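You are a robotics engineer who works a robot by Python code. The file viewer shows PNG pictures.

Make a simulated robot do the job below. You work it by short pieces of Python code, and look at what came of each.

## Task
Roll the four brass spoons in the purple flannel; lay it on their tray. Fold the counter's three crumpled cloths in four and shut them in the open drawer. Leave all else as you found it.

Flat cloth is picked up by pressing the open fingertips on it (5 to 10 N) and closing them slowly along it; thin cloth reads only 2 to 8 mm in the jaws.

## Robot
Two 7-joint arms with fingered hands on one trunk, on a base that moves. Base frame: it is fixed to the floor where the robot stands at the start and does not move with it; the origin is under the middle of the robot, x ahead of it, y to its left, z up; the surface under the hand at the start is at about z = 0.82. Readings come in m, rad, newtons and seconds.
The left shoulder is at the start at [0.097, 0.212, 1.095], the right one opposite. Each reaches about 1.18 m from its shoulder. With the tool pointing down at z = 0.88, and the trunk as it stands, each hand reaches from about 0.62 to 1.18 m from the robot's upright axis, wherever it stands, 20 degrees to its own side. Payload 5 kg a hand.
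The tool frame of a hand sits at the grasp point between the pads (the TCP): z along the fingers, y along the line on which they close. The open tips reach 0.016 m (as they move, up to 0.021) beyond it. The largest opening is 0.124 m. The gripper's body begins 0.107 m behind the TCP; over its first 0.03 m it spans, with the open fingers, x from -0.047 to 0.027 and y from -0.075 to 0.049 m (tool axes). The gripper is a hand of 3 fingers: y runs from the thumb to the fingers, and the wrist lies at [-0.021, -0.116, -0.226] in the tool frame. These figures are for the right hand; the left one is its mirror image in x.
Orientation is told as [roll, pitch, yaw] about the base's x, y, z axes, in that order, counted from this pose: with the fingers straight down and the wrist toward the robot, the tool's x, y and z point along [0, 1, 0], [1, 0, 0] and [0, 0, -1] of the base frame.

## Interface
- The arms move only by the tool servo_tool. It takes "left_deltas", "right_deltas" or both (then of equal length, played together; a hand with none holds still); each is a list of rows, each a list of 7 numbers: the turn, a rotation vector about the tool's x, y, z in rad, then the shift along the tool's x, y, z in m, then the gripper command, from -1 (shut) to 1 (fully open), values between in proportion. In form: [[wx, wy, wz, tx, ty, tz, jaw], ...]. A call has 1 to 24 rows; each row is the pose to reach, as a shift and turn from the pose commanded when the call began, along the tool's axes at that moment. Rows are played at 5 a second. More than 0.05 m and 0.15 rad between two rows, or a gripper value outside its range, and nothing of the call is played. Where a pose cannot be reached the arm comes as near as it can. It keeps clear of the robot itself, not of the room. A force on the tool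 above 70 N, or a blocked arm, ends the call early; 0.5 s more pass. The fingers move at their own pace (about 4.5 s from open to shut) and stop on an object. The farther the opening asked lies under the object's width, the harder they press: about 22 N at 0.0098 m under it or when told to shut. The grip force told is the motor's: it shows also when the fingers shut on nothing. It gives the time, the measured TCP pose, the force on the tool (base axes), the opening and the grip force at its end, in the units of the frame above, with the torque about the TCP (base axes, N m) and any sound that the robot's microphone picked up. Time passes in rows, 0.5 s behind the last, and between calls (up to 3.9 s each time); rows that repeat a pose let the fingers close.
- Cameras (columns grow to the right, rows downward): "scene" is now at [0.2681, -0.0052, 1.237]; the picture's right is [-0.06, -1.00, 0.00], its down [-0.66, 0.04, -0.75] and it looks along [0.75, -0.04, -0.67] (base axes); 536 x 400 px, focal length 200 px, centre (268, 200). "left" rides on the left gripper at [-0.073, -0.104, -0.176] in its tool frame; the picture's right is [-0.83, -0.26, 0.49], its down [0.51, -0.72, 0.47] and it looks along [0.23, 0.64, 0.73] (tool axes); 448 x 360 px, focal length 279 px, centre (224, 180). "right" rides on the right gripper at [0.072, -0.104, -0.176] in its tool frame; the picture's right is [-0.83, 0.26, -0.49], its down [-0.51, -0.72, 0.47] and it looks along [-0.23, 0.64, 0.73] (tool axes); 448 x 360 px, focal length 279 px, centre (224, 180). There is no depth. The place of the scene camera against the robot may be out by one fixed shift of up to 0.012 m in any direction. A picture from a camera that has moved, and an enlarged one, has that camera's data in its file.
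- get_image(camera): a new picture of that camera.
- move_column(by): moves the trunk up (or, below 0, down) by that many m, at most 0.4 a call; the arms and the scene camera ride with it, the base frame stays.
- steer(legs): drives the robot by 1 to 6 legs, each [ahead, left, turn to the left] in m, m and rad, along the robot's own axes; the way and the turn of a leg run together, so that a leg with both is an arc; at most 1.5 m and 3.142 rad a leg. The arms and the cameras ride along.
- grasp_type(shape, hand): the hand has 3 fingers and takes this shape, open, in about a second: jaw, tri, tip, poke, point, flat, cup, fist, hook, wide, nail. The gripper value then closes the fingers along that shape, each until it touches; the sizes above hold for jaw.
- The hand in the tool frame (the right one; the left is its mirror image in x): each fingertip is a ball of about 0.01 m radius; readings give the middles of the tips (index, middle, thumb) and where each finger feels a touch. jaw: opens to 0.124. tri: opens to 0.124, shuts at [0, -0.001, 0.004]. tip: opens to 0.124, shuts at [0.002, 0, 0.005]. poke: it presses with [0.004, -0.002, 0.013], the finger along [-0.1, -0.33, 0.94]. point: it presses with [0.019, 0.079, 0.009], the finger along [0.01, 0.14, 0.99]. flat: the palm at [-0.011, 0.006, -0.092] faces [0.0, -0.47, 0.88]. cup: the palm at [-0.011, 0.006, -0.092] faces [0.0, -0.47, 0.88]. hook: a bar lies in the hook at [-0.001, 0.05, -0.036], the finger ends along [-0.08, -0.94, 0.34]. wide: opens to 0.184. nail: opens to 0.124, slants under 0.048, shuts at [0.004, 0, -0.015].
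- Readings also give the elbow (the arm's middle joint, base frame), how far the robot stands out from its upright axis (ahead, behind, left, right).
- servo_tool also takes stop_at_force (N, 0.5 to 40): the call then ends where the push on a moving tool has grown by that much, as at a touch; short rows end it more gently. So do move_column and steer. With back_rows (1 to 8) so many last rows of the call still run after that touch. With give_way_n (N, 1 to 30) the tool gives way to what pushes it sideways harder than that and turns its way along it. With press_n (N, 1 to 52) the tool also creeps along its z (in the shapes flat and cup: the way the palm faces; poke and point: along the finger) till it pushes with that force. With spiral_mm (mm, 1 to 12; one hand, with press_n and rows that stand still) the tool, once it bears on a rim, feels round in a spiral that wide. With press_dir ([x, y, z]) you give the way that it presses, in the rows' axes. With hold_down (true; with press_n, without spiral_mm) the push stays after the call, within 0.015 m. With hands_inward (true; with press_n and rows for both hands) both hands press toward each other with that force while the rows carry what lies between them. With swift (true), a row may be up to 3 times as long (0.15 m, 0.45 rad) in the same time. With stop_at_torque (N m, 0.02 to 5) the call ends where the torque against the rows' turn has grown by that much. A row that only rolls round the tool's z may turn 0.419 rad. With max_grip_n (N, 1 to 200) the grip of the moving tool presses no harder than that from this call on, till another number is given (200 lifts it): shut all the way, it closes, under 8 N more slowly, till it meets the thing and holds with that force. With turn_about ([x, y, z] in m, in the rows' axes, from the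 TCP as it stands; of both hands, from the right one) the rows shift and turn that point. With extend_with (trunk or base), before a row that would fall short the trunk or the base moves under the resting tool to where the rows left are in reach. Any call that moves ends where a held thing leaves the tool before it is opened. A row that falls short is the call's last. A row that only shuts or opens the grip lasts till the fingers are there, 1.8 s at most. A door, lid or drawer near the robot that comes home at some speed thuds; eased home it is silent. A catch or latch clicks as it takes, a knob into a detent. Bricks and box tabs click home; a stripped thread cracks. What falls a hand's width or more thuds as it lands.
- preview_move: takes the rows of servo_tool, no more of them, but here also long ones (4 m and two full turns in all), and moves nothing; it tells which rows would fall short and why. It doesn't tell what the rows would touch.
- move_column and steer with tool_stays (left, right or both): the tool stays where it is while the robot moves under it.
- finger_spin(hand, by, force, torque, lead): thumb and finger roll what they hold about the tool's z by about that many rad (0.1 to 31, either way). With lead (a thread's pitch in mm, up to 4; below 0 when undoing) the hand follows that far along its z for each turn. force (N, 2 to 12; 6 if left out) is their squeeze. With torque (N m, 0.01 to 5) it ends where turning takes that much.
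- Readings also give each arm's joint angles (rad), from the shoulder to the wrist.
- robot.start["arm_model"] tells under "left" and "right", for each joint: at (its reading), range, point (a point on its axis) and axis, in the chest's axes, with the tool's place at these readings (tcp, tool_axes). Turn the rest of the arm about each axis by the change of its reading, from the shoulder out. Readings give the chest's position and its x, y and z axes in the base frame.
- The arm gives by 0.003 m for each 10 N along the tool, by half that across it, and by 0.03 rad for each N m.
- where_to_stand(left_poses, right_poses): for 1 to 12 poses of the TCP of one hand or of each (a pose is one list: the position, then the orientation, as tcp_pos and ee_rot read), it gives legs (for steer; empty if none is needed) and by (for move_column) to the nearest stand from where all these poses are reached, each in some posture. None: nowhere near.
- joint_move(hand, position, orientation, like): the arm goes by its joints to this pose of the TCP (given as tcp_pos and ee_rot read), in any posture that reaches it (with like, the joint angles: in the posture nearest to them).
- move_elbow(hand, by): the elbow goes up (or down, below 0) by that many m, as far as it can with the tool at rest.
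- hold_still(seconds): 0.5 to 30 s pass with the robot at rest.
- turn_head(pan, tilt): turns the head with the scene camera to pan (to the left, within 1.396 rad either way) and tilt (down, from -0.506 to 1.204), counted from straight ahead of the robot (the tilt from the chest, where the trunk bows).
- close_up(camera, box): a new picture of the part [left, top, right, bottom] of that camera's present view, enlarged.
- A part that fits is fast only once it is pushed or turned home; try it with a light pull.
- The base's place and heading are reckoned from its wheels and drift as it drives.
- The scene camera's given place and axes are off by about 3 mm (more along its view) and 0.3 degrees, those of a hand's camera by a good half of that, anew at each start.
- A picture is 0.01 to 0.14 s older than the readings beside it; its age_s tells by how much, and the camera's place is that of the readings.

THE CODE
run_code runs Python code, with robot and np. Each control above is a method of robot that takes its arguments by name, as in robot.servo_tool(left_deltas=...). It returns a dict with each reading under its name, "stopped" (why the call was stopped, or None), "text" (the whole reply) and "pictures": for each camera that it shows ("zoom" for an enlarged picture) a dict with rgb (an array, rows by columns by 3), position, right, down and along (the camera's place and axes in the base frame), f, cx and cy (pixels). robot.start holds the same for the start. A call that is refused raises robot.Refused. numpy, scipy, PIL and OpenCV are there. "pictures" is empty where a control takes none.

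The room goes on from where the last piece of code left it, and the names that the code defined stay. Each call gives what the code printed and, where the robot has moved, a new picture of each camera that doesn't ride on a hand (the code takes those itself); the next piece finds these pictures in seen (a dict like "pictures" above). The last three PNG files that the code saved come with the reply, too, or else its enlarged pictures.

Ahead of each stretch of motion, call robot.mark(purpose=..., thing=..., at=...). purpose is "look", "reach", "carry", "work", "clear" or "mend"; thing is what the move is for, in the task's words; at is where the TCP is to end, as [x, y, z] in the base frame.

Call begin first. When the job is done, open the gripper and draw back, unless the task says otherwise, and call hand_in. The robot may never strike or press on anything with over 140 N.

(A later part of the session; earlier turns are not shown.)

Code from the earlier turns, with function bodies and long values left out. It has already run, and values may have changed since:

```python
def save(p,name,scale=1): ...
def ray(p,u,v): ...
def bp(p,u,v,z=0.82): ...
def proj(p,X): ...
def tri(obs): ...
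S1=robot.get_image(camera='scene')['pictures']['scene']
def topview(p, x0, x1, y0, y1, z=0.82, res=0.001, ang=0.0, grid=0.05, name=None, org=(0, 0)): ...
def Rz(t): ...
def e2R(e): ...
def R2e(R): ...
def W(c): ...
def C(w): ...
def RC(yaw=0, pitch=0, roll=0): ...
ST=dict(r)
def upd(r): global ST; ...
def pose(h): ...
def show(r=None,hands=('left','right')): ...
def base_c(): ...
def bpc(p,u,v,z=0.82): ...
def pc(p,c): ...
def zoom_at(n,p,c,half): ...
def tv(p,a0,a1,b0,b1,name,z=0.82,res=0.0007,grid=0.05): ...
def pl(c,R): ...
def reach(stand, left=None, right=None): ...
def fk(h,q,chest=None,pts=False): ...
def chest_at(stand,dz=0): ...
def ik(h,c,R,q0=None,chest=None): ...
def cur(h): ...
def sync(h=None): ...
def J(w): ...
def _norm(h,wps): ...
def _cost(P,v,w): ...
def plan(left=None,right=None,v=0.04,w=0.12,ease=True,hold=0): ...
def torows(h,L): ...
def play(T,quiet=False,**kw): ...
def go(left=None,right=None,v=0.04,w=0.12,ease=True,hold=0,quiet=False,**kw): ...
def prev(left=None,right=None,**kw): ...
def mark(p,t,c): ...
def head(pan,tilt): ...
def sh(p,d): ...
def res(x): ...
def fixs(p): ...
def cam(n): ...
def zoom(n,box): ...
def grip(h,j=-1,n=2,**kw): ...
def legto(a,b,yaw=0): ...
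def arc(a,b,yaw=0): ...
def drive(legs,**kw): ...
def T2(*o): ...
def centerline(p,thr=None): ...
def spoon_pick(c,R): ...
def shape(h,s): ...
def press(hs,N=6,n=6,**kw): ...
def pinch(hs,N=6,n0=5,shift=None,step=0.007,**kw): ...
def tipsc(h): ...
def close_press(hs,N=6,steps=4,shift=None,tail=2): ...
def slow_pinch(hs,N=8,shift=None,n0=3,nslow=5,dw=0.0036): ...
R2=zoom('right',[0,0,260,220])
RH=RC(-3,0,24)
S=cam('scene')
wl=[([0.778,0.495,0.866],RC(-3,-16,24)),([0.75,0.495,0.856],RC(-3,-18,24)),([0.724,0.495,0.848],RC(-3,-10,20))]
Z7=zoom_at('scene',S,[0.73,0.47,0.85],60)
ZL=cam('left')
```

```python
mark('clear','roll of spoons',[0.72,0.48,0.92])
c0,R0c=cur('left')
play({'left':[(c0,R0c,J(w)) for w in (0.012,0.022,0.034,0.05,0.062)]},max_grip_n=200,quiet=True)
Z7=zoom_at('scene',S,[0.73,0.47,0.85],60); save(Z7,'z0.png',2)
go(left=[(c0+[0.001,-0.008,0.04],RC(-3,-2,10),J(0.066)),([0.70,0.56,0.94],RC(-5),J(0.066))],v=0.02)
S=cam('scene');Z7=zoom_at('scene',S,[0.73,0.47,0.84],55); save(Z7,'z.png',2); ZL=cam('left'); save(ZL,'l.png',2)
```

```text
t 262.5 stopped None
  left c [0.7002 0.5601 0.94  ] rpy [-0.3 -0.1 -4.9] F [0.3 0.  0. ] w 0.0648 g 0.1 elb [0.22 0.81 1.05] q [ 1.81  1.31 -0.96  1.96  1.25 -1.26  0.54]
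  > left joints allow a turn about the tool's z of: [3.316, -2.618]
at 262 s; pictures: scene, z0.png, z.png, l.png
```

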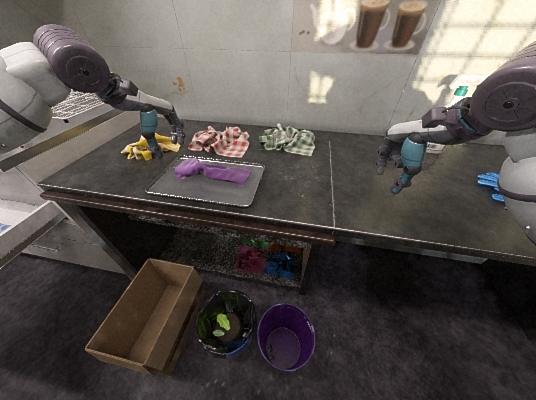

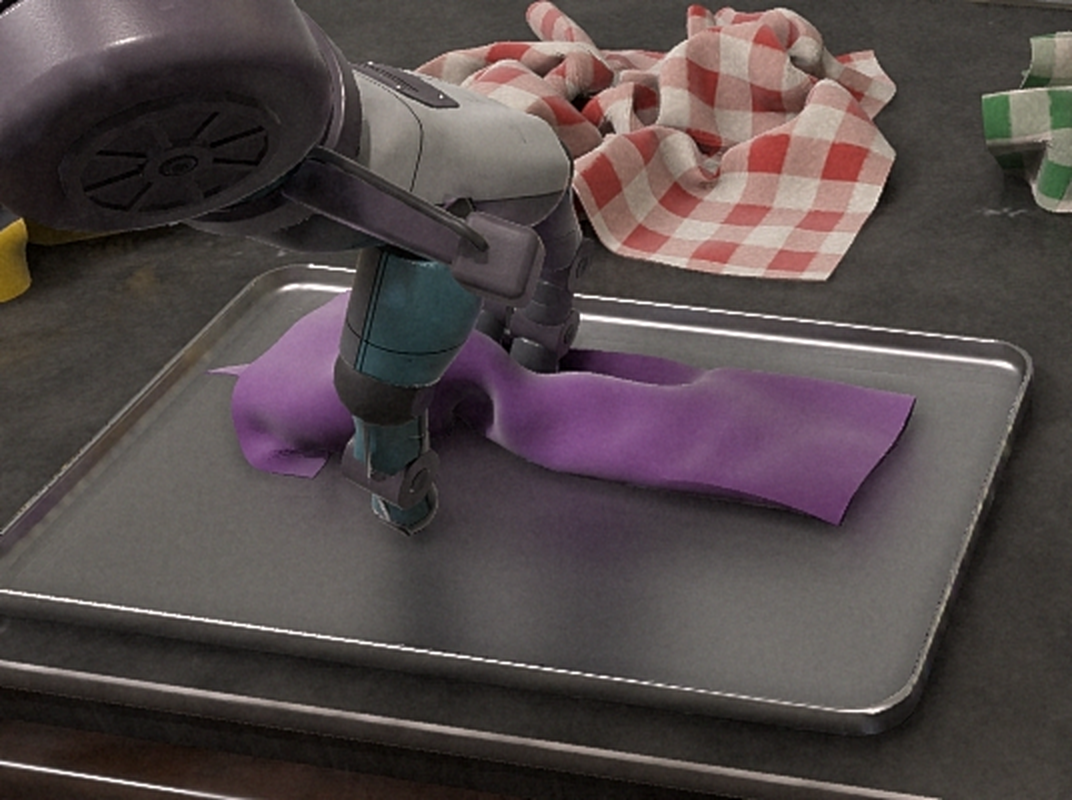

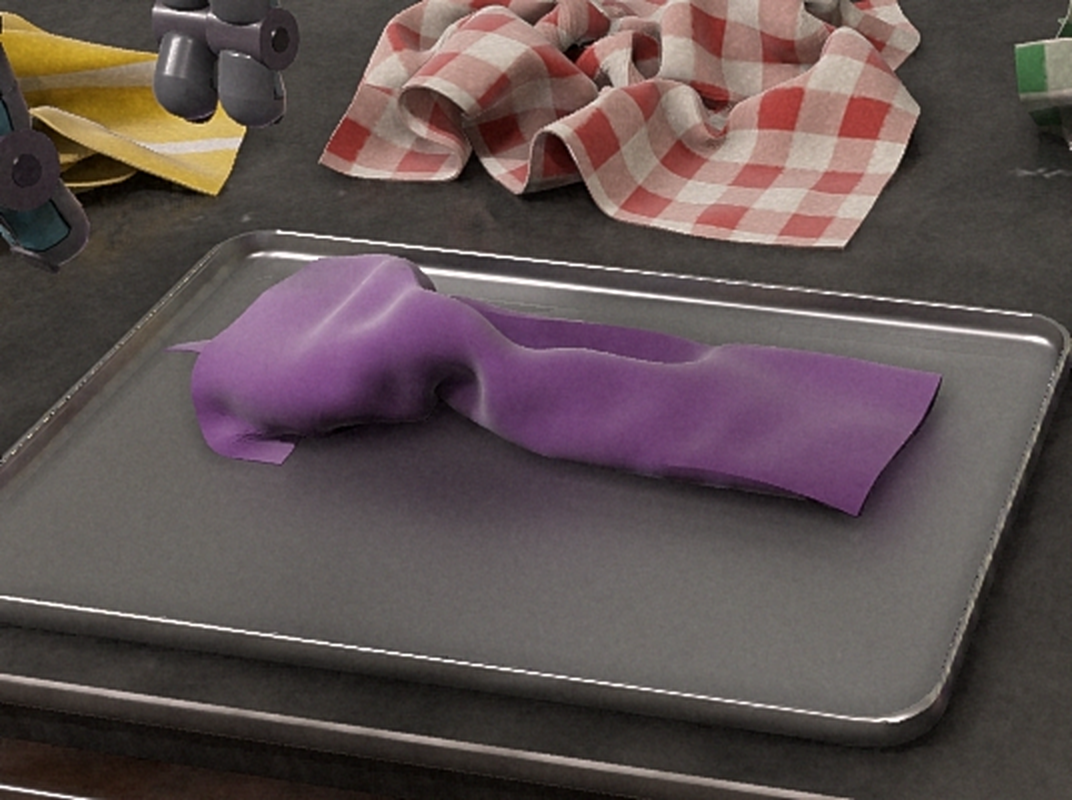

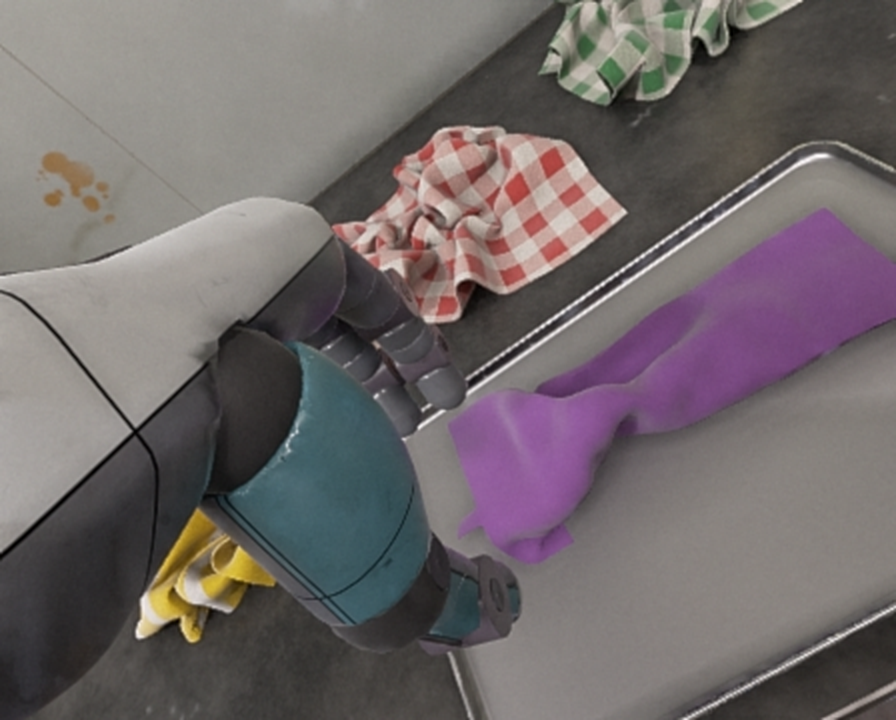

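```python
p=cam('scene'); save(p,'s.png',2)
z=zoom_at('scene',p,(0.74,0.47,0.84),60); save(z,'z1.png',2)
pl=cam('left'); save(pl,'l.png',2)
```

```text
at 262 s; pictures: s.png, z1.png, l.png
```

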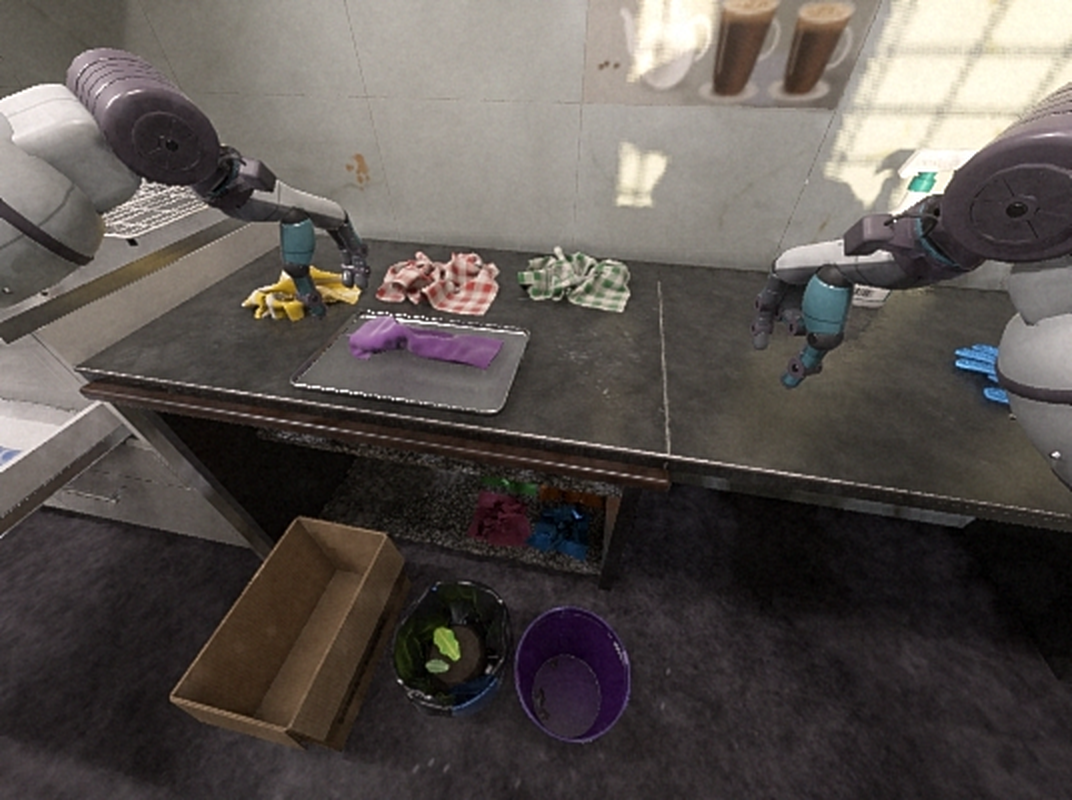

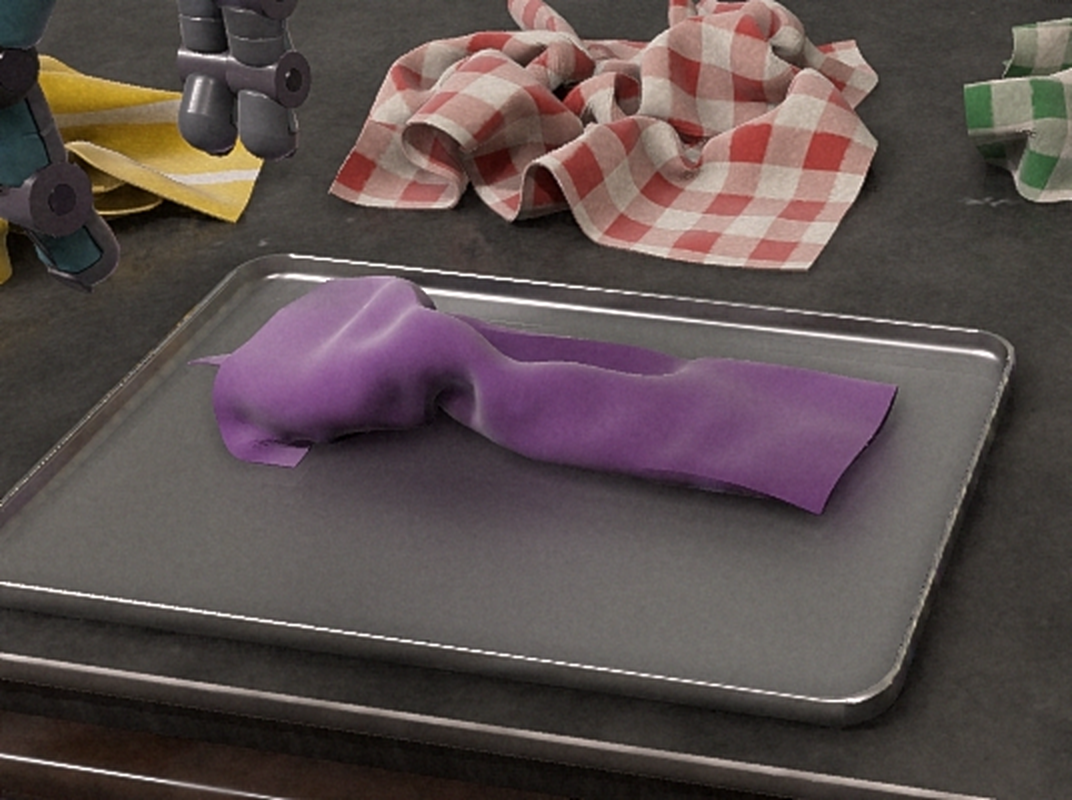

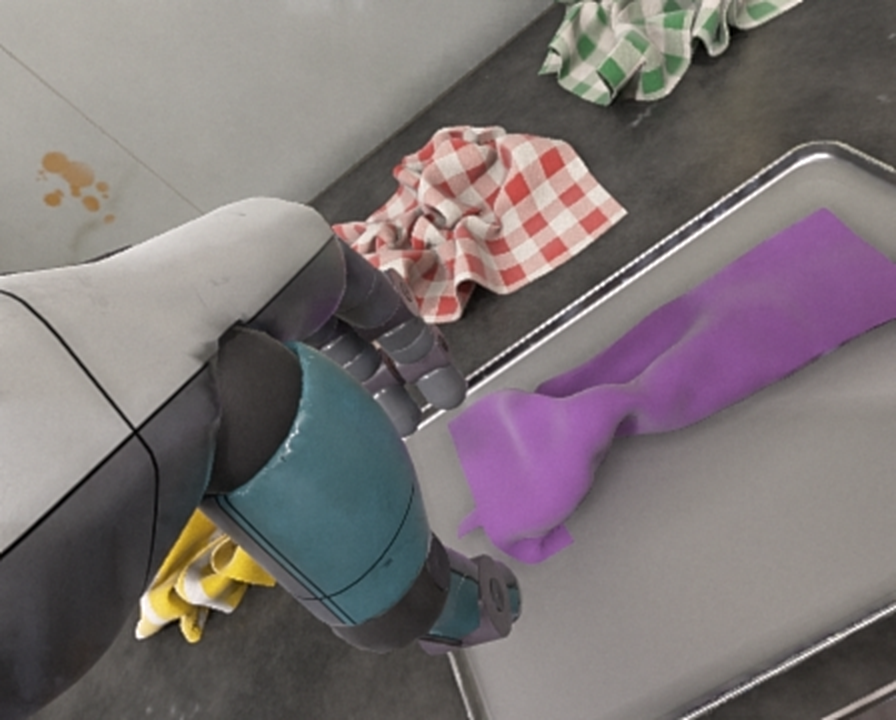

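```python
zg=zoom_at('scene',p,(1.05,0.25,0.84),45); save(zg,'zg.png',2)
zr=zoom_at('scene',p,(0.99,0.53,0.84),45); save(zr,'zr.png',2)
zgl=zoom_at('left',pl,(1.05,0.25,0.84),80); save(zgl,'zgl.png',2)
pr=cam('right')
print(base_c()); show()
```

```text
[-0.0284  0.143  -0.0024]
t 262.5 stopped None
  left c [0.7002 0.5601 0.94  ] rpy [-0.3 -0.1 -4.9] F [0.3 0.  0. ] w 0.0648 g 0.1 elb [0.22 0.81 1.05] q [ 1.81  1.31 -0.96  1.96  1.25 -1.26  0.54]
  right c [ 0.6695 -0.0394  0.9409] rpy [-0.1  0.3 14.9] F [-0.1 -0.  -0.5] w 0.049 g 0.1 elb [ 0.37 -0.37  0.89] q [ 1.52  0.73 -0.52  2.15  0.93 -1.78  0.61]
  > left joints allow a turn about the tool's z of: [3.316, -2.618]
at 262 s; pictures: zg.png, zr.png, zgl.png
```

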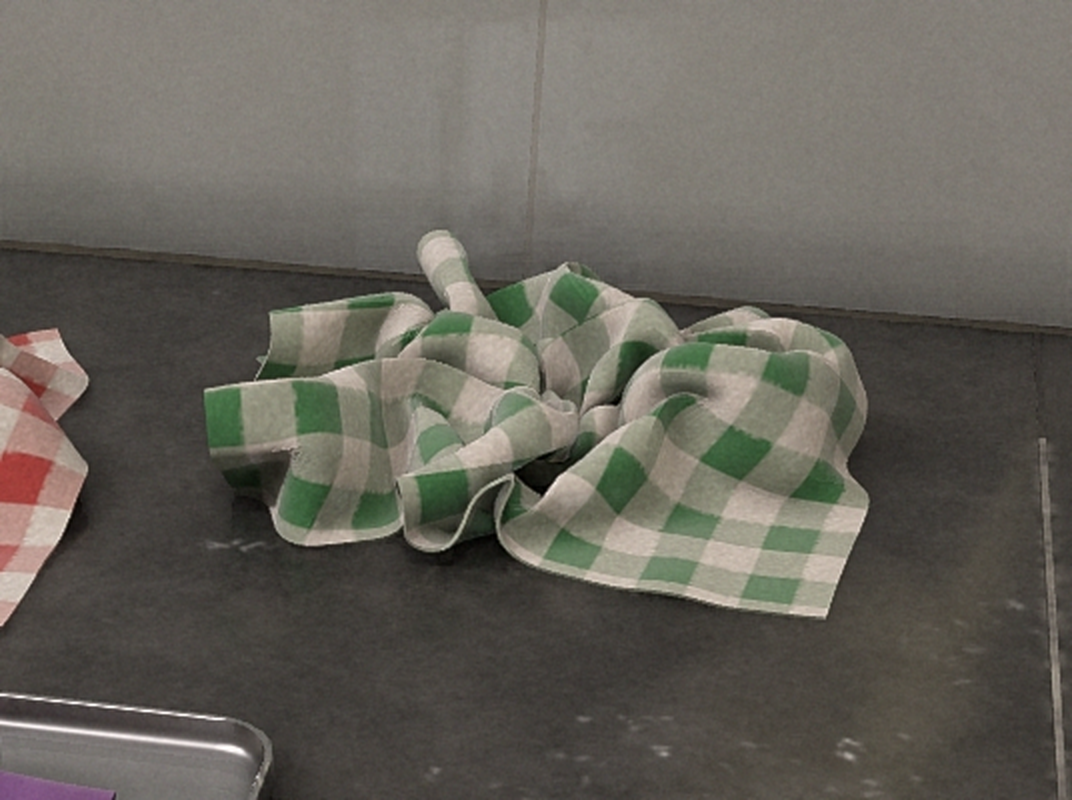

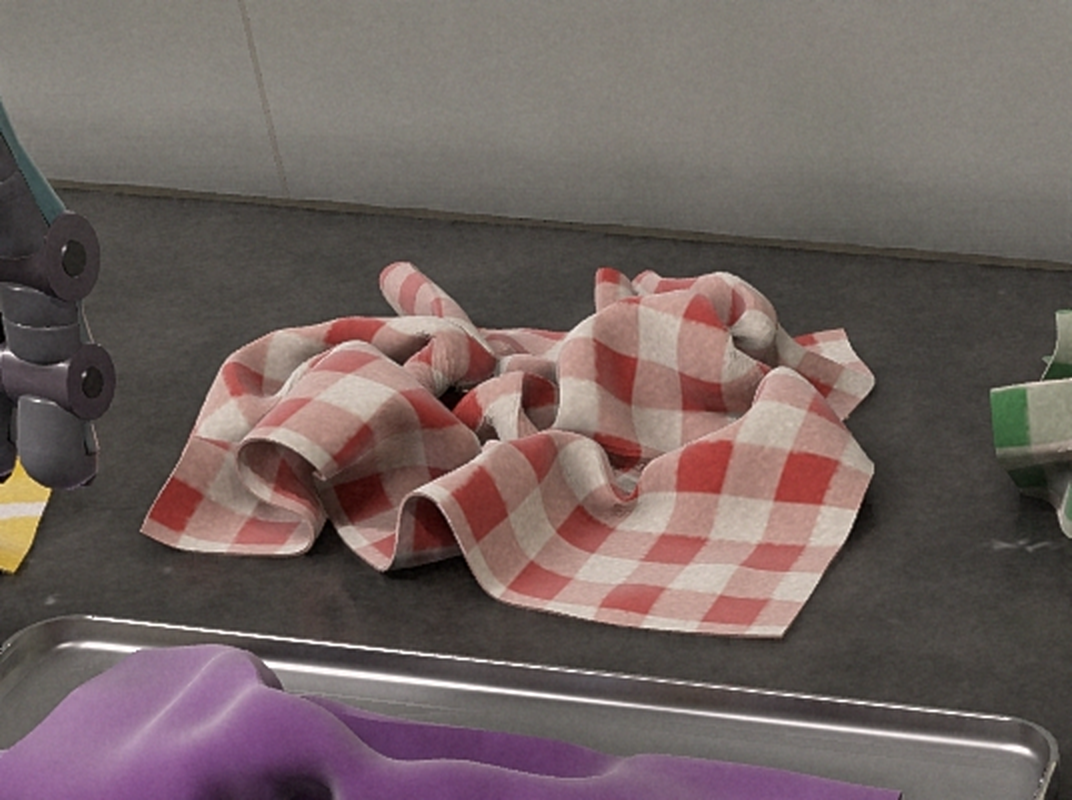

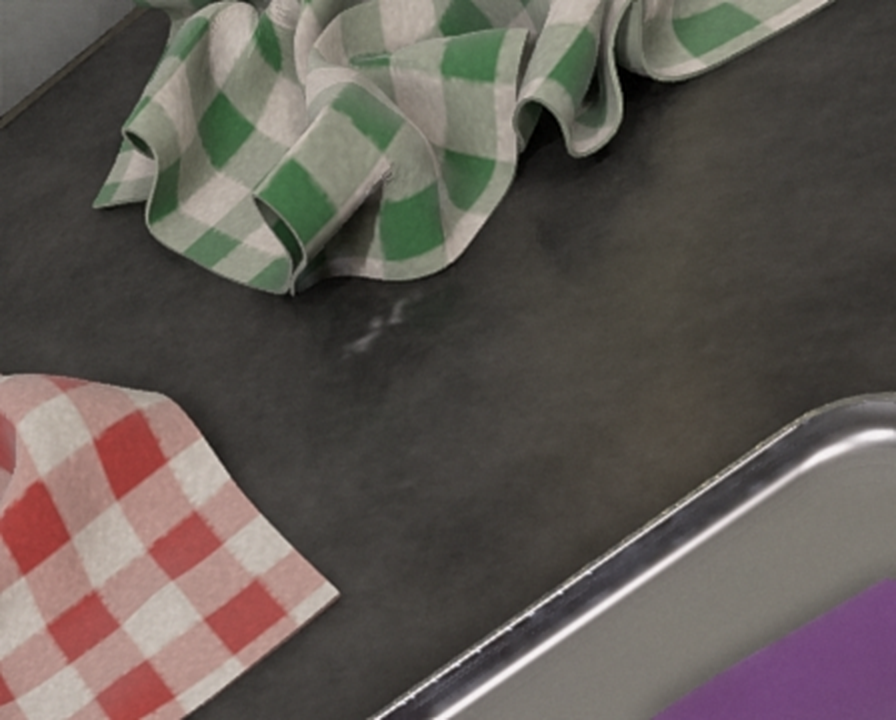

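```python
mark('look','open drawer',(0.3,1.2,0.75))
head(0.95,0.7)
pd=cam('scene'); save(pd,'s.png',2)
zy=zoom_at('scene',pd,(0.9,0.8,0.84),45); save(zy,'zy.png',2)
zd=zoom_at('scene',pd,(0.35,1.25,0.72),100); save(zd,'zd.png',2)
```

```text
at 264 s; pictures: scene, s.png, zy.png, zd.png
```

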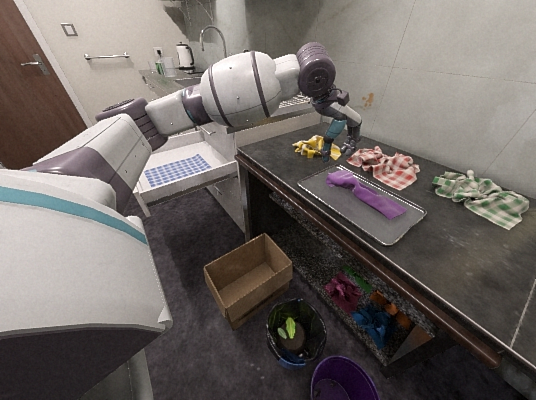

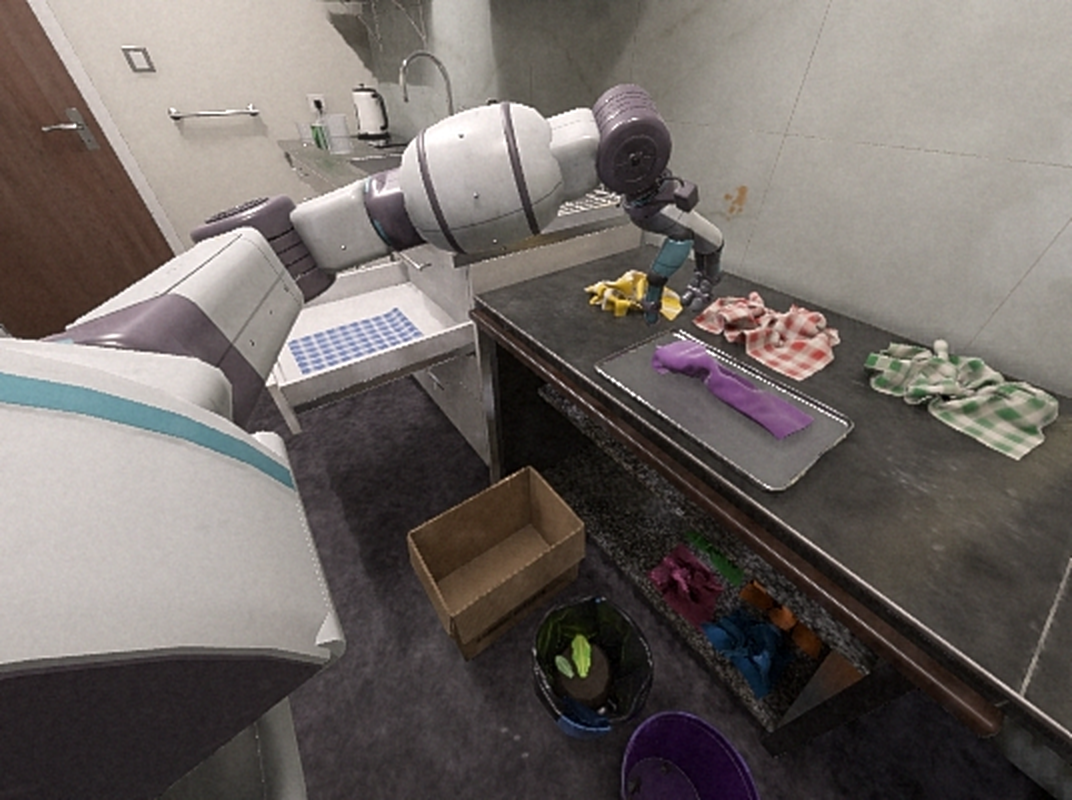

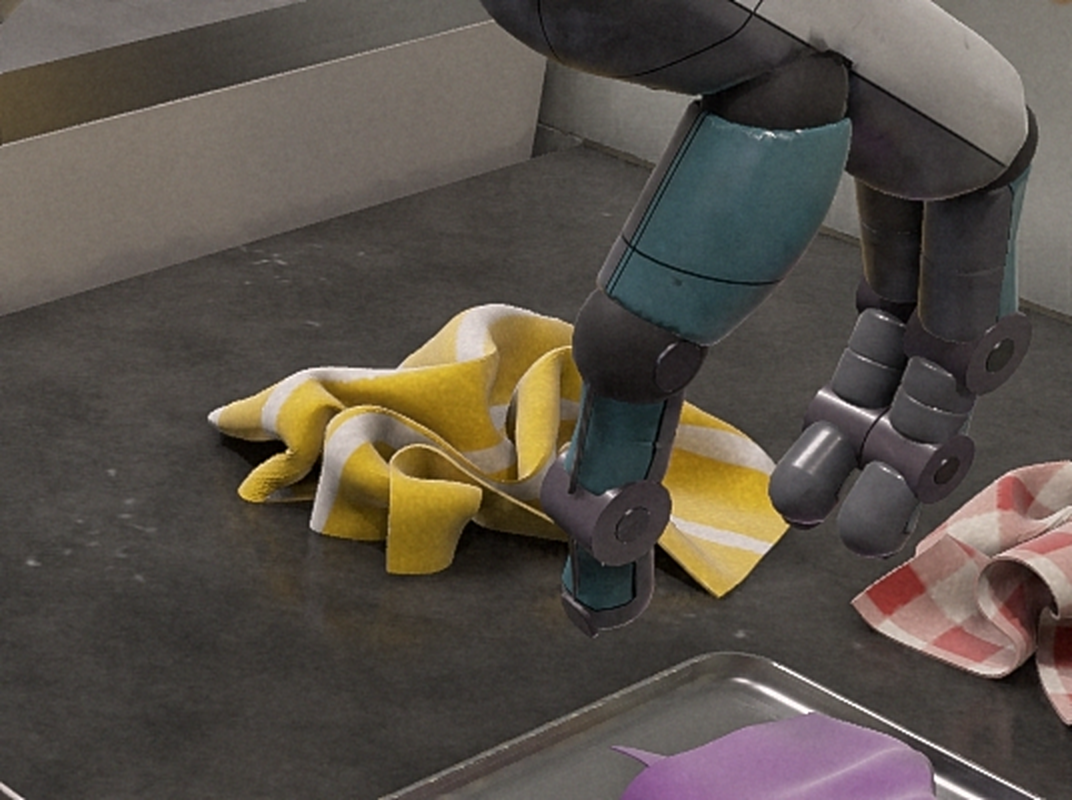

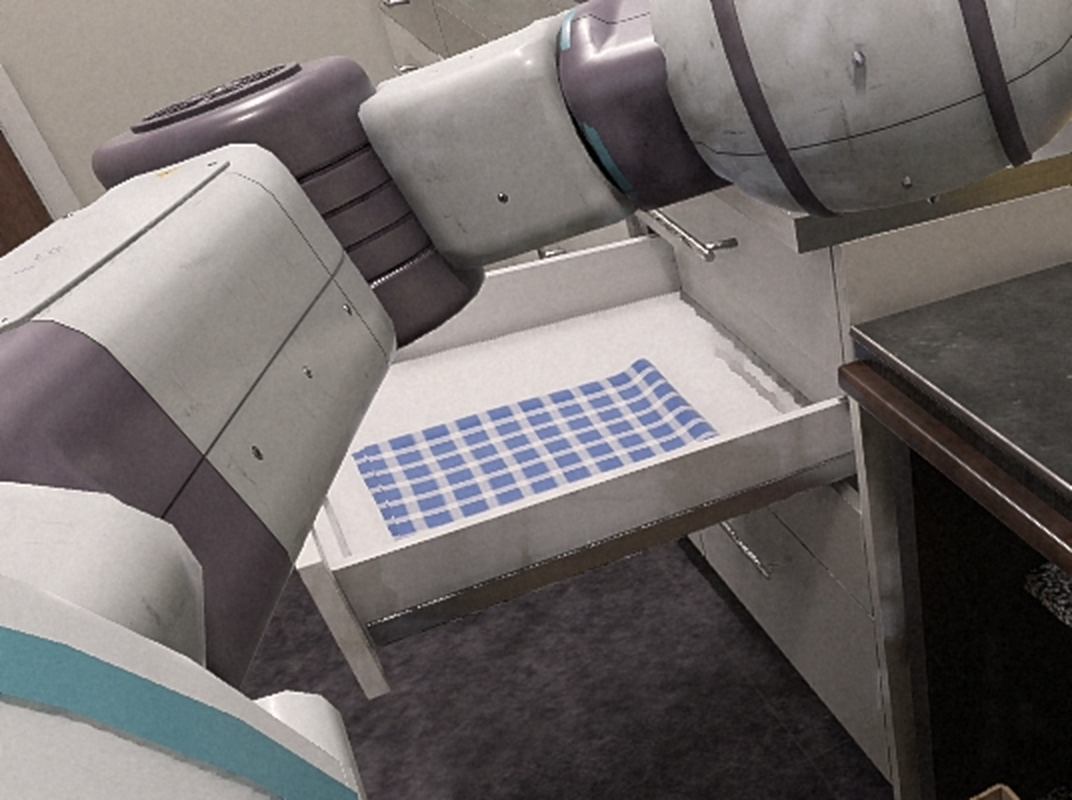

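```python
def ray(pic,u,v):
    o=C(np.array(pic['position'])); q=bpc(pic,u/2,v/2,0.0); d=q-o; return o,d/np.linalg.norm(d)
def atb(pic,u,v,b):
    o,d=ray(pic,u,v); return (o+d*(b-o[1])/d[1]).round(3)
def ata(pic,u,v,a):
    o,d=ray(pic,u,v); return (o+d*(a-o[0])/d[0]).round(3)
def atz(pic,u,v,z=0.82):
    return np.round(bpc(pic,u/2,v/2,z),3)
print('counter corner',atz(zd,852,327))
for b in (1.03,1.06,1.1):
    print(b,[atb(zd,*x,b) for x in [(845,398),(335,570),(368,625),(305,565),(370,698),(797,250)]])
for z in (0.6,0.63,0.66):
    print(z,[atz(zd,*x,z) for x in [(642,358),(355,455),(395,535),(718,435),(680,292)]])
print(T2((pd,474,315),(p,86,380)))
for pic,pts in [(zg,[(826,617),(868,500),(210,445),(205,390),(290,543),(258,360),(270,312)]),(zr,[(782,637),(140,533),(873,465),(843,330),(497,600)]),(zy,[(722,597),(208,418),(388,573),(240,492),(312,530)]),(zgl,[(93,207),(293,293),(340,594)])]:
    print([atz(pic,*x) for x in pts])
```

```text
Traceback (most recent call last):
  File "code6", line 33, in bpc
    def bpc(p,u,v,z=0.82): return C(bp(p,u,v,z))
                                    ~~^^^^^^^^^
  File "code3", line 6, in bp
    d=ray(p,u,v); o=np.array(p['position']); return o+d*(z-o[2])/d[2]
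  File "code95", line 2, in ray
    o=C(np.array(pic['position'])); q=bpc(pic,u/2,v/2,0.0); d=q-o; return o,d/np.linalg.norm(d)
  File "code6", line 10, in C
    def C(w): return Rz(-TH)@np.array(w,float)      # base -> counter
                     ~~^^^^^
RecursionError: maximum recursion depth exceeded
at 264 s; pictures: none, as the robot has not moved
```

```python
def ray(p,u,v):
    d=np.array(p['along'])+(u-p['cx'])/p['f']*np.array(p['right'])+(v-p['cy'])/p['f']*np.array(p['down']); return d/np.linalg.norm(d)
def rayc(pic,u,v):
    return C(np.array(pic['position'])),C(ray(pic,u/2,v/2))
def atb(pic,u,v,b):
    o,d=rayc(pic,u,v); return (o+d*(b-o[1])/d[1]).round(3)
def ata(pic,u,v,a):
    o,d=rayc(pic,u,v); return (o+d*(a-o[0])/d[0]).round(3)
print('counter corner',atz(zd,852,327))
for b in (1.03,1.06,1.1):
    print(b,[atb(zd,*x,b) for x in [(845,398),(335,570),(368,625),(305,565),(370,698),(797,250)]])
for z in (0.6,0.63,0.66):
    print(z,[atz(zd,*x,z) for x in [(642,358),(355,455),(395,535),(718,435),(680,292)]])
for pic,pts in [(zg,[(826,617),(868,500),(210,445),(205,390),(290,543),(258,360),(270,312)]),(zr,[(782,637),(140,533),(873,465),(843,330),(497,600)]),(zy,[(722,597),(208,418),(388,573),(240,492),(312,530)]),(zgl,[(93,207),(293,293),(340,594)])]:
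    print([atz(pic,*x) for x in pts])
```

```text
counter corner [0.585 1.023 0.82 ]
1.03 [array([0.574, 1.03 , 0.751]), array([0.146, 1.03 , 0.746]), array([0.148, 1.03 , 0.691]), array([0.13 , 1.03 , 0.758]), array([0.126, 1.03 , 0.625]), array([0.546, 1.03 , 0.896])]
1.06 [array([0.588, 1.06 , 0.732]), array([0.144, 1.06 , 0.728]), array([0.147, 1.06 , 0.671]), array([0.128, 1.06 , 0.74 ]), array([0.123, 1.06 , 0.602]), array([0.56 , 1.06 , 0.883])]
1.1 [array([0.607, 1.1  , 0.708]), array([0.142, 1.1  , 0.704]), array([0.145, 1.1  , 0.643]), array([0.125, 1.1  , 0.716]), array([0.12 , 1.1  , 0.571]), array([0.577, 1.1  , 0.866])]
0.6 [array([0.531, 1.52 , 0.6  ]), array([0.189, 1.483, 0.6  ]), array([0.191, 1.297, 0.6  ]), array([0.533, 1.288, 0.6  ]), array([0.648, 1.683, 0.6  ])]
0.63 [array([0.515, 1.459, 0.63 ]), array([0.189, 1.424, 0.63 ]), array([0.192, 1.246, 0.63 ]), array([0.517, 1.238, 0.63 ]), array([0.627, 1.614, 0.63 ])]
0.66 [array([0.5  , 1.399, 0.66 ]), array([0.189, 1.365, 0.66 ]), array([0.192, 1.196, 0.66 ]), array([0.501, 1.188, 0.66 ]), array([0.605, 1.546, 0.66 ])]
[array([0.948, 0.139, 0.82 ]), array([1.033, 0.127, 0.82 ]), array([1.028, 0.368, 0.82 ]), array([1.071, 0.38 , 0.82 ]), array([0.962, 0.324, 0.82 ]), array([1.101, 0.366, 0.82 ]), array([1.145, 0.371, 0.82 ])]
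[array([0.881, 0.406, 0.82 ]), array([0.904, 0.648, 0.82 ]), array([1.003, 0.409, 0.82 ]), array([1.112, 0.451, 0.82 ]), array([0.885, 0.508, 0.82 ])]
[array([0.869, 0.676, 0.82 ]), array([0.817, 0.894, 0.82 ]), array([0.784, 0.758, 0.82 ]), array([0.784, 0.838, 0.82 ]), array([0.785, 0.799, 0.82 ])]
[array([1.088, 0.366, 0.82 ]), array([0.984, 0.351, 0.82 ]), array([0.874, 0.405, 0.82 ])]
at 264 s; pictures: none, as the robot has not moved
```

```python
L=[]
for k,v in list(globals().items()):
    if isinstance(v,dict) and 'rgb' in v and 'along' in v:
        al=C(np.array(v['along'])); az=np.degrees(np.arctan2(al[1],al[0]))
        if v['f']<=201: L.append((k,round(az),np.round(C(np.array(v['position'])),2),round(float(al[2]),2)))
for x in L: print(x)
print({k:v for k,v in ST.items() if k not in('pictures','text')})
```

```text
('p', 11, array([0.23, 0.17, 1.23]), -0.68)
('S0', 15, array([0.26, 0.08, 1.24]), -0.67)
('S1', 73, array([0.19, 0.15, 1.24]), -0.6)
('S2', -18, array([0.26, 0.03, 1.24]), -0.64)
('S3', 4, array([0.26, 0.06, 1.24]), -0.66)
('S4', 11, array([0.23, 0.17, 1.24]), -0.68)
('S', 11, array([0.23, 0.17, 1.23]), -0.68)
('pd', 54, array([0.19, 0.23, 1.24]), -0.64)
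{'stopped': None, 'time': 264.0, 'left_tcp_pos': [0.8428, 0.3065, 0.9401], 'left_ee_rot': [-0.004, -0.002, -0.412], 'left_contact_force': [0.3, -0.2, 0.1], 'left_ft_torque': [0.02, 0.05, 0.0], 'left_width': 0.0648, 'left_finger_force': 0.1, 'left_shape': 'jaw', 'left_fingertips': [[-0.0092, 0.0426, 0.005], [0.0158, 0.0422, 0.006], [-0.0003, -0.0444, 0.004]], 'left_joint angles': [1.808, 1.309, -0.955, 1.955, 1.246, -1.264, 0.538], 'left_elbow': [0.464, 0.6968, 1.053], 'right_tcp_pos': [0.6219, -0.2514, 0.9409], 'right_ee_rot': [-0.002, 0.005, -0.063], 'right_contact_force': [-0.2, 0.3, -0.7], 'right_ft_torque': [-0.03, -0.08, -0.02], 'right_width': 0.049, 'right_finger_force': 0.0, 'right_shape': 'tip', 'right_fingertips': [[0.0001, 0.0351, 0.0052], [-0.0128, -0.0047, -0.0573], [0.0007, -0.0354, 0.004]], 'right_joint angles': [1.524, 0.731, -0.524, 2.149, 0.929, -1.784, 0.611], 'right_elbow': [0.2351, -0.4749, 0.886], 'trunk travel left (down, up)': [-0.281, 0.282], 'robot x, y, heading': [0.0188, 0.1446, -0.328], 'stands out': [0.82, 0.3, 0.75, 0.61], 'chest position': [0.0949, 0.1191, 1.103], 'chest axes': [[0.7673, -0.2595, -0.5865], [0.3204, 0.9473, 0.0], [0.5555, -0.1879, 0.81]], 'head pan, tilt': [0.948, 0.7], "right joints allow a turn about the tool's z of": [2.443, -3.665], 'left_mean force': [-0.07, -0.25, 0.37], 'right_mean force': [-0.11, -0.01, -0.44], 'right_touch': [[0.008, 0.0103, 0.0145], None, None], 'stopped in row 6 (right hand)': "the force on the tool changed by as much as was asked; the commanded pose now lies on the row's line, as far along as the tool got", "left joints allow a turn about the tool's z of": [3.316, -2.618], 'left_touch': [[-0.0105, 0.0072, 0.0029], None, None], 'stopped in row 6 (left hand)': "the force on the tool changed by as much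 as was asked; the commanded pose now lies on the row's line, as far along as the tool got", 'stopped in row 7 (left hand)': "the force on the tool changed by as much as was asked; the commanded pose now lies on the row's line, as far along as the tool got", 'stopped in row 7 (right hand)': 'the held thing left the tool; the commanded pose is now the measured one', 'stopped in row 9 (left hand)': 'the held thing left the tool; the commanded pose is now the measured one', 'stopped in row 4 (left hand)': 'the held thing left the tool; the commanded pose is now the measured one', 'stopped in row 2 (right hand)': 'the held thing left the tool; the commanded pose is now the measured one', 'stopped in row 8 (left hand)': 'the held thing left the tool; the commanded pose is now the measured one', 'stopped in row 5 (left hand)': "the force on the tool changed by as much as was asked; the commanded pose now lies on the row's line, as far along as the tool got"}
at 264 s; pictures: none, as the robot has not moved
```

```python
save(S1,'s1.png',2)
print([ (j['range']) for j in robot.start['arm_model']['left']['joints']] if 'joints' in robot.start['arm_model']['left'] else robot.start['arm_model']['left'])
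```

```text
{'at': [1.3158, 1.08909, -0.31067, 2.33351, 1.05331, -1.73172, 0.80948], 'range': [[-1.15192, 2.96706], [-0.40143, 2.56563], [-2.56563, 2.56563], [0.03491, 2.51327], [-2.86234, 2.86234], [-2.00713, 2.00713], [-3.00197, 3.00197]], 'point': [[0.02, 0.1279, 0.0], [0.02, 0.2117, 0.0], [0.0843, 0.3389, -0.0168], [0.2525, 0.6306, -0.0253], [0.2842, 0.5491, 0.0914], [0.3002, 0.3345, 0.3008], [0.3527, 0.3346, 0.2842]], 'axis': [[0.0, -1.0, 0.0], [0.2523, 0.0, 0.9676], [-0.4483, -0.8862, 0.1169], [0.7393, -0.4412, -0.5087], [-0.0535, 0.7146, -0.6975], [-0.2175, -0.69, -0.6903], [-0.9534, -0.0012, 0.3016]], 'slides': [False, False, False, False, False, False, False], 'tcp': [0.5254, 0.3134, 0.1843], 'tool_axes': [[-0.0012, 1.0, 0.0001], [0.8147, 0.0009, 0.5799], [0.5799, 0.0008, -0.8147]]}
at 264 s; pictures: s1.png
```

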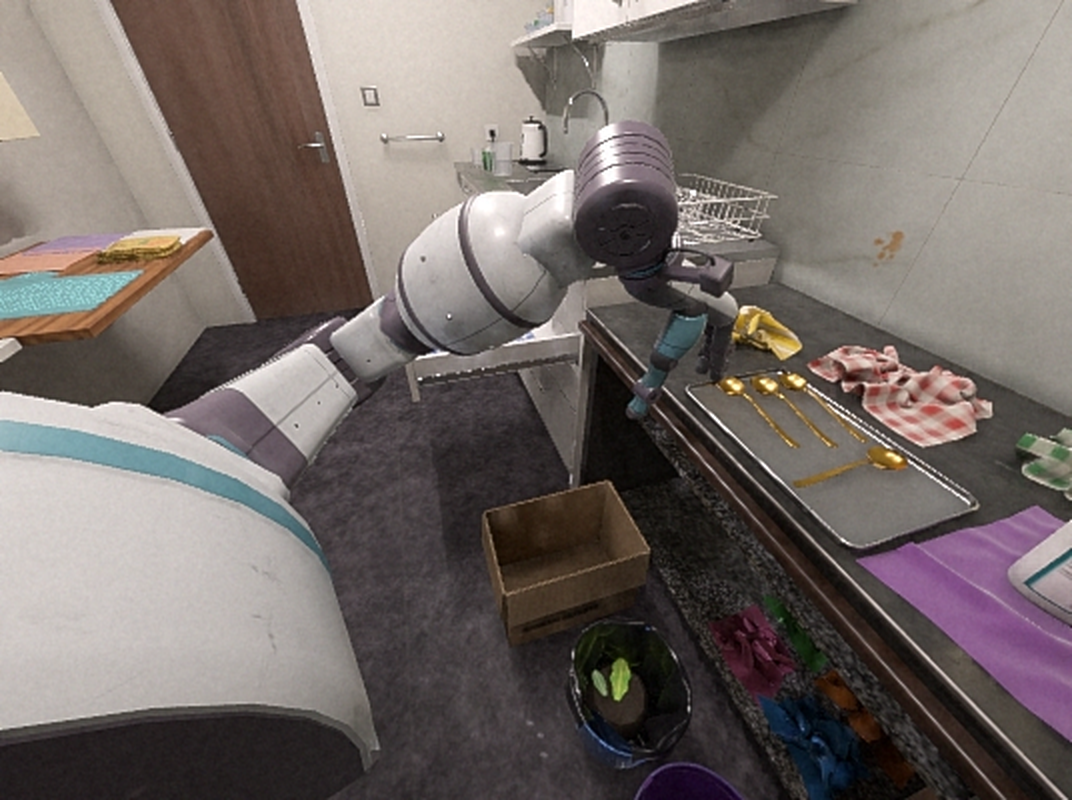

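```python
for z in (0.75,0.85,0.95): print(z,[atz(S1,*x,z) for x in [(95,330),(212,230),(15,340)]])
print('floor',[atz(S1,*x,0) for x in [(205,326),(255,322),(150,405),(510,640),(572,485)]])
print('box',T2((S1,482,512),(pd,410,535)),T2((S1,503,597),(pd,455,622)))
print('drawer front low',T2((S1,413,402),(zd,370,698)), T2((S1,405,362),(zd,300,566)))
def yawscan(h,c,stand,yaws,roll=0,pitch=0,dz=0):
    ch=chest_at(stand,dz); out=[]
    q=np.array(ST[h+'_joint angles'])
    y0=min(yaws,key=lambda y:abs(y-stand[2]))
    res={}
    for seq in ([y for y in yaws if y>=y0],[y for y in yaws[::-1] if y<=y0]):
        qq=q.copy()
        for y in seq:
            qq,e=ik(h,c,RC(y,pitch,roll),qq,ch); el=C(fk(h,qq,ch,True)[2][3]); res[y]=(e,el)
    print(h,c,' '.join(f"{y}:{'ok' if res[y][0]<0.002 else 'NO'}({res[y][1][2]:.2f})" for y in yaws))
for c in [(0.7,0,0.835),(0.85,0,0.835),(0.96,0.33,0.835),(0.95,0.15,0.835)]:
    yawscan('left',c,(-0.03,0.1,0),list(range(-150,61,30)))
    yawscan('right',c,(-0.03,0.1,0),list(range(-60,151,30)))
```

```text
0.75 [array([-0.649,  1.411,  0.75 ]), array([-0.68 ,  2.473,  0.75 ]), array([-0.815,  1.404,  0.75 ])]
0.85 [array([-0.479,  1.156,  0.85 ]), array([-0.503,  2.003,  0.85 ]), array([-0.611,  1.15 ,  0.85 ])]
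0.95 [array([-0.308,  0.901,  0.95 ]), array([-0.326,  1.533,  0.95 ]), array([-0.407,  0.896,  0.95 ])]
floor [array([-1.243,  3.179,  0.   ]), array([-0.932,  3.148,  0.   ]), array([-1.212,  2.251,  0.   ]), array([0.269, 0.648, 0.   ]), array([0.647, 1.136, 0.   ])]
box (array([0.2575, 0.8821, 0.2969]), [array([ 0.2, -0.1]), array([-0.2,  0.1])]) (array([0.2547, 0.6058, 0.3364]), [array([-0.1,  0. ]), array([ 0.1, -0.1])])
drawer front low (array([0.1119, 1.2301, 0.4712]), [array([-0.4, -0. ]), array([ 1.5, -0.4])]) (array([0.0725, 1.7864, 0.3025]), [array([-0.9, -0.4]), array([3.4, 0.6])])
left (0.7, 0, 0.835) -150:ok(0.96) -120:ok(0.94) -90:ok(0.93) -60:ok(0.95) -30:ok(0.95) 0:ok(0.95) 30:ok(1.00) 60:ok(1.11)
right (0.7, 0, 0.835) -60:ok(1.09) -30:ok(0.93) 0:ok(0.83) 30:ok(0.84) 60:ok(0.84) 90:ok(0.85) 120:ok(0.87) 150:ok(0.95)
left (0.85, 0, 0.835) -150:NO(1.08) -120:ok(1.01) -90:ok(0.97) -60:ok(0.96) -30:ok(0.97) 0:ok(0.98) 30:ok(0.98) 60:ok(1.03)
right (0.85, 0, 0.835) -60:ok(1.01) -30:ok(0.86) 0:ok(0.87) 30:ok(0.87) 60:ok(0.88) 90:ok(0.91) 120:ok(0.95) 150:ok(1.05)
left (0.96, 0.33, 0.835) -150:NO(1.08) -120:NO(1.08) -90:NO(1.07) -60:ok(0.99) -30:ok(0.98) 0:ok(0.99) 30:ok(1.00) 60:ok(1.00)
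right (0.96, 0.33, 0.835) -60:NO(1.07) -30:ok(1.06) 0:ok(0.99) 30:ok(0.98) 60:ok(1.03) 90:NO(1.07) 120:NO(1.08) 150:NO(1.08)
left (0.95, 0.15, 0.835) -150:NO(1.08) -120:NO(1.08) -90:ok(1.03) -60:ok(0.98) -30:ok(0.98) 0:ok(0.99) 30:ok(1.00) 60:ok(1.01)
right (0.95, 0.15, 0.835) -60:ok(0.98) -30:ok(0.94) 0:ok(0.92) 30:ok(0.92) 60:ok(0.95) 90:ok(1.03) 120:NO(1.08) 150:NO(1.08)
at 264 s; pictures: none, as the robot has not moved
```

```python
mark('reach','green cloth',(0.964,0.183,0.89))
head(0.0,0.72)
shape('left','tip')
Lw=[((0.93,0.40,0.945),RC(-60),J(0.047))]
Rw=[((0.85,0.09,0.94),RC(55),J(0.047)),((0.962,0.178,0.895),RC(85),J(0.047))]
print(prev(left=Lw,right=Rw))
```

```text
12 rows: every row is in reach
left fingertips at the last pose, as now bent (base frame): [[1.022, 0.014, 0.94], [1.021, 0.088, 0.996], [0.995, 0.152, 0.942]]
right fingertips at the last pose, as now bent (base frame): [[0.982, -0.107, 0.889], [0.978, -0.148, 0.951], [0.954, -0.171, 0.891]]
None
at 267 s; pictures: scene
```

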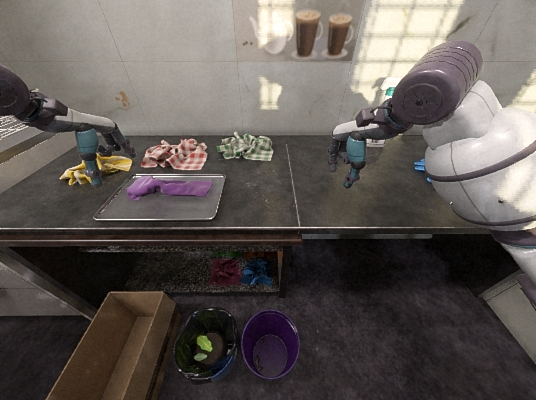

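```python
go(left=Lw,right=Rw)
p=cam('scene'); pl=cam('left'); pr=cam('right')
zl=zoom_at('left',pl,(1.02,0.29,0.84),110); save(zl,'zl.png',2)
zr_=zoom_at('right',pr,(1.0,0.22,0.83),130); save(zr_,'zr.png',2)
save(pl,'l.png',2)
```

```text
t 271.7 stopped None
  left c [0.9297 0.3996 0.9446] rpy [ -0.3   0.1 -60.1] F [0.3 0.  0.1] w 0.049 g 4.9 elb [0.48 0.6  1.04] q [ 2.02  0.6  -0.97  1.    1.6  -1.42 -0.72]
  right c [0.9619 0.1776 0.8949] rpy [-0.2  0.  84.9] F [-0.4 -0.4 -0.2] w 0.0479 g 0.0 elb [ 0.55 -0.04  1.06] q [ 2.07 -0.01 -0.71  0.42  1.31 -1.51 -1.16]
  > left joints allow a turn about the tool's z of: [0.698, -3.142]
  > right joints allow a turn about the tool's z of: [2.793, 0.0]
at 272 s; pictures: scene, zl.png, zr.png, l.png
```

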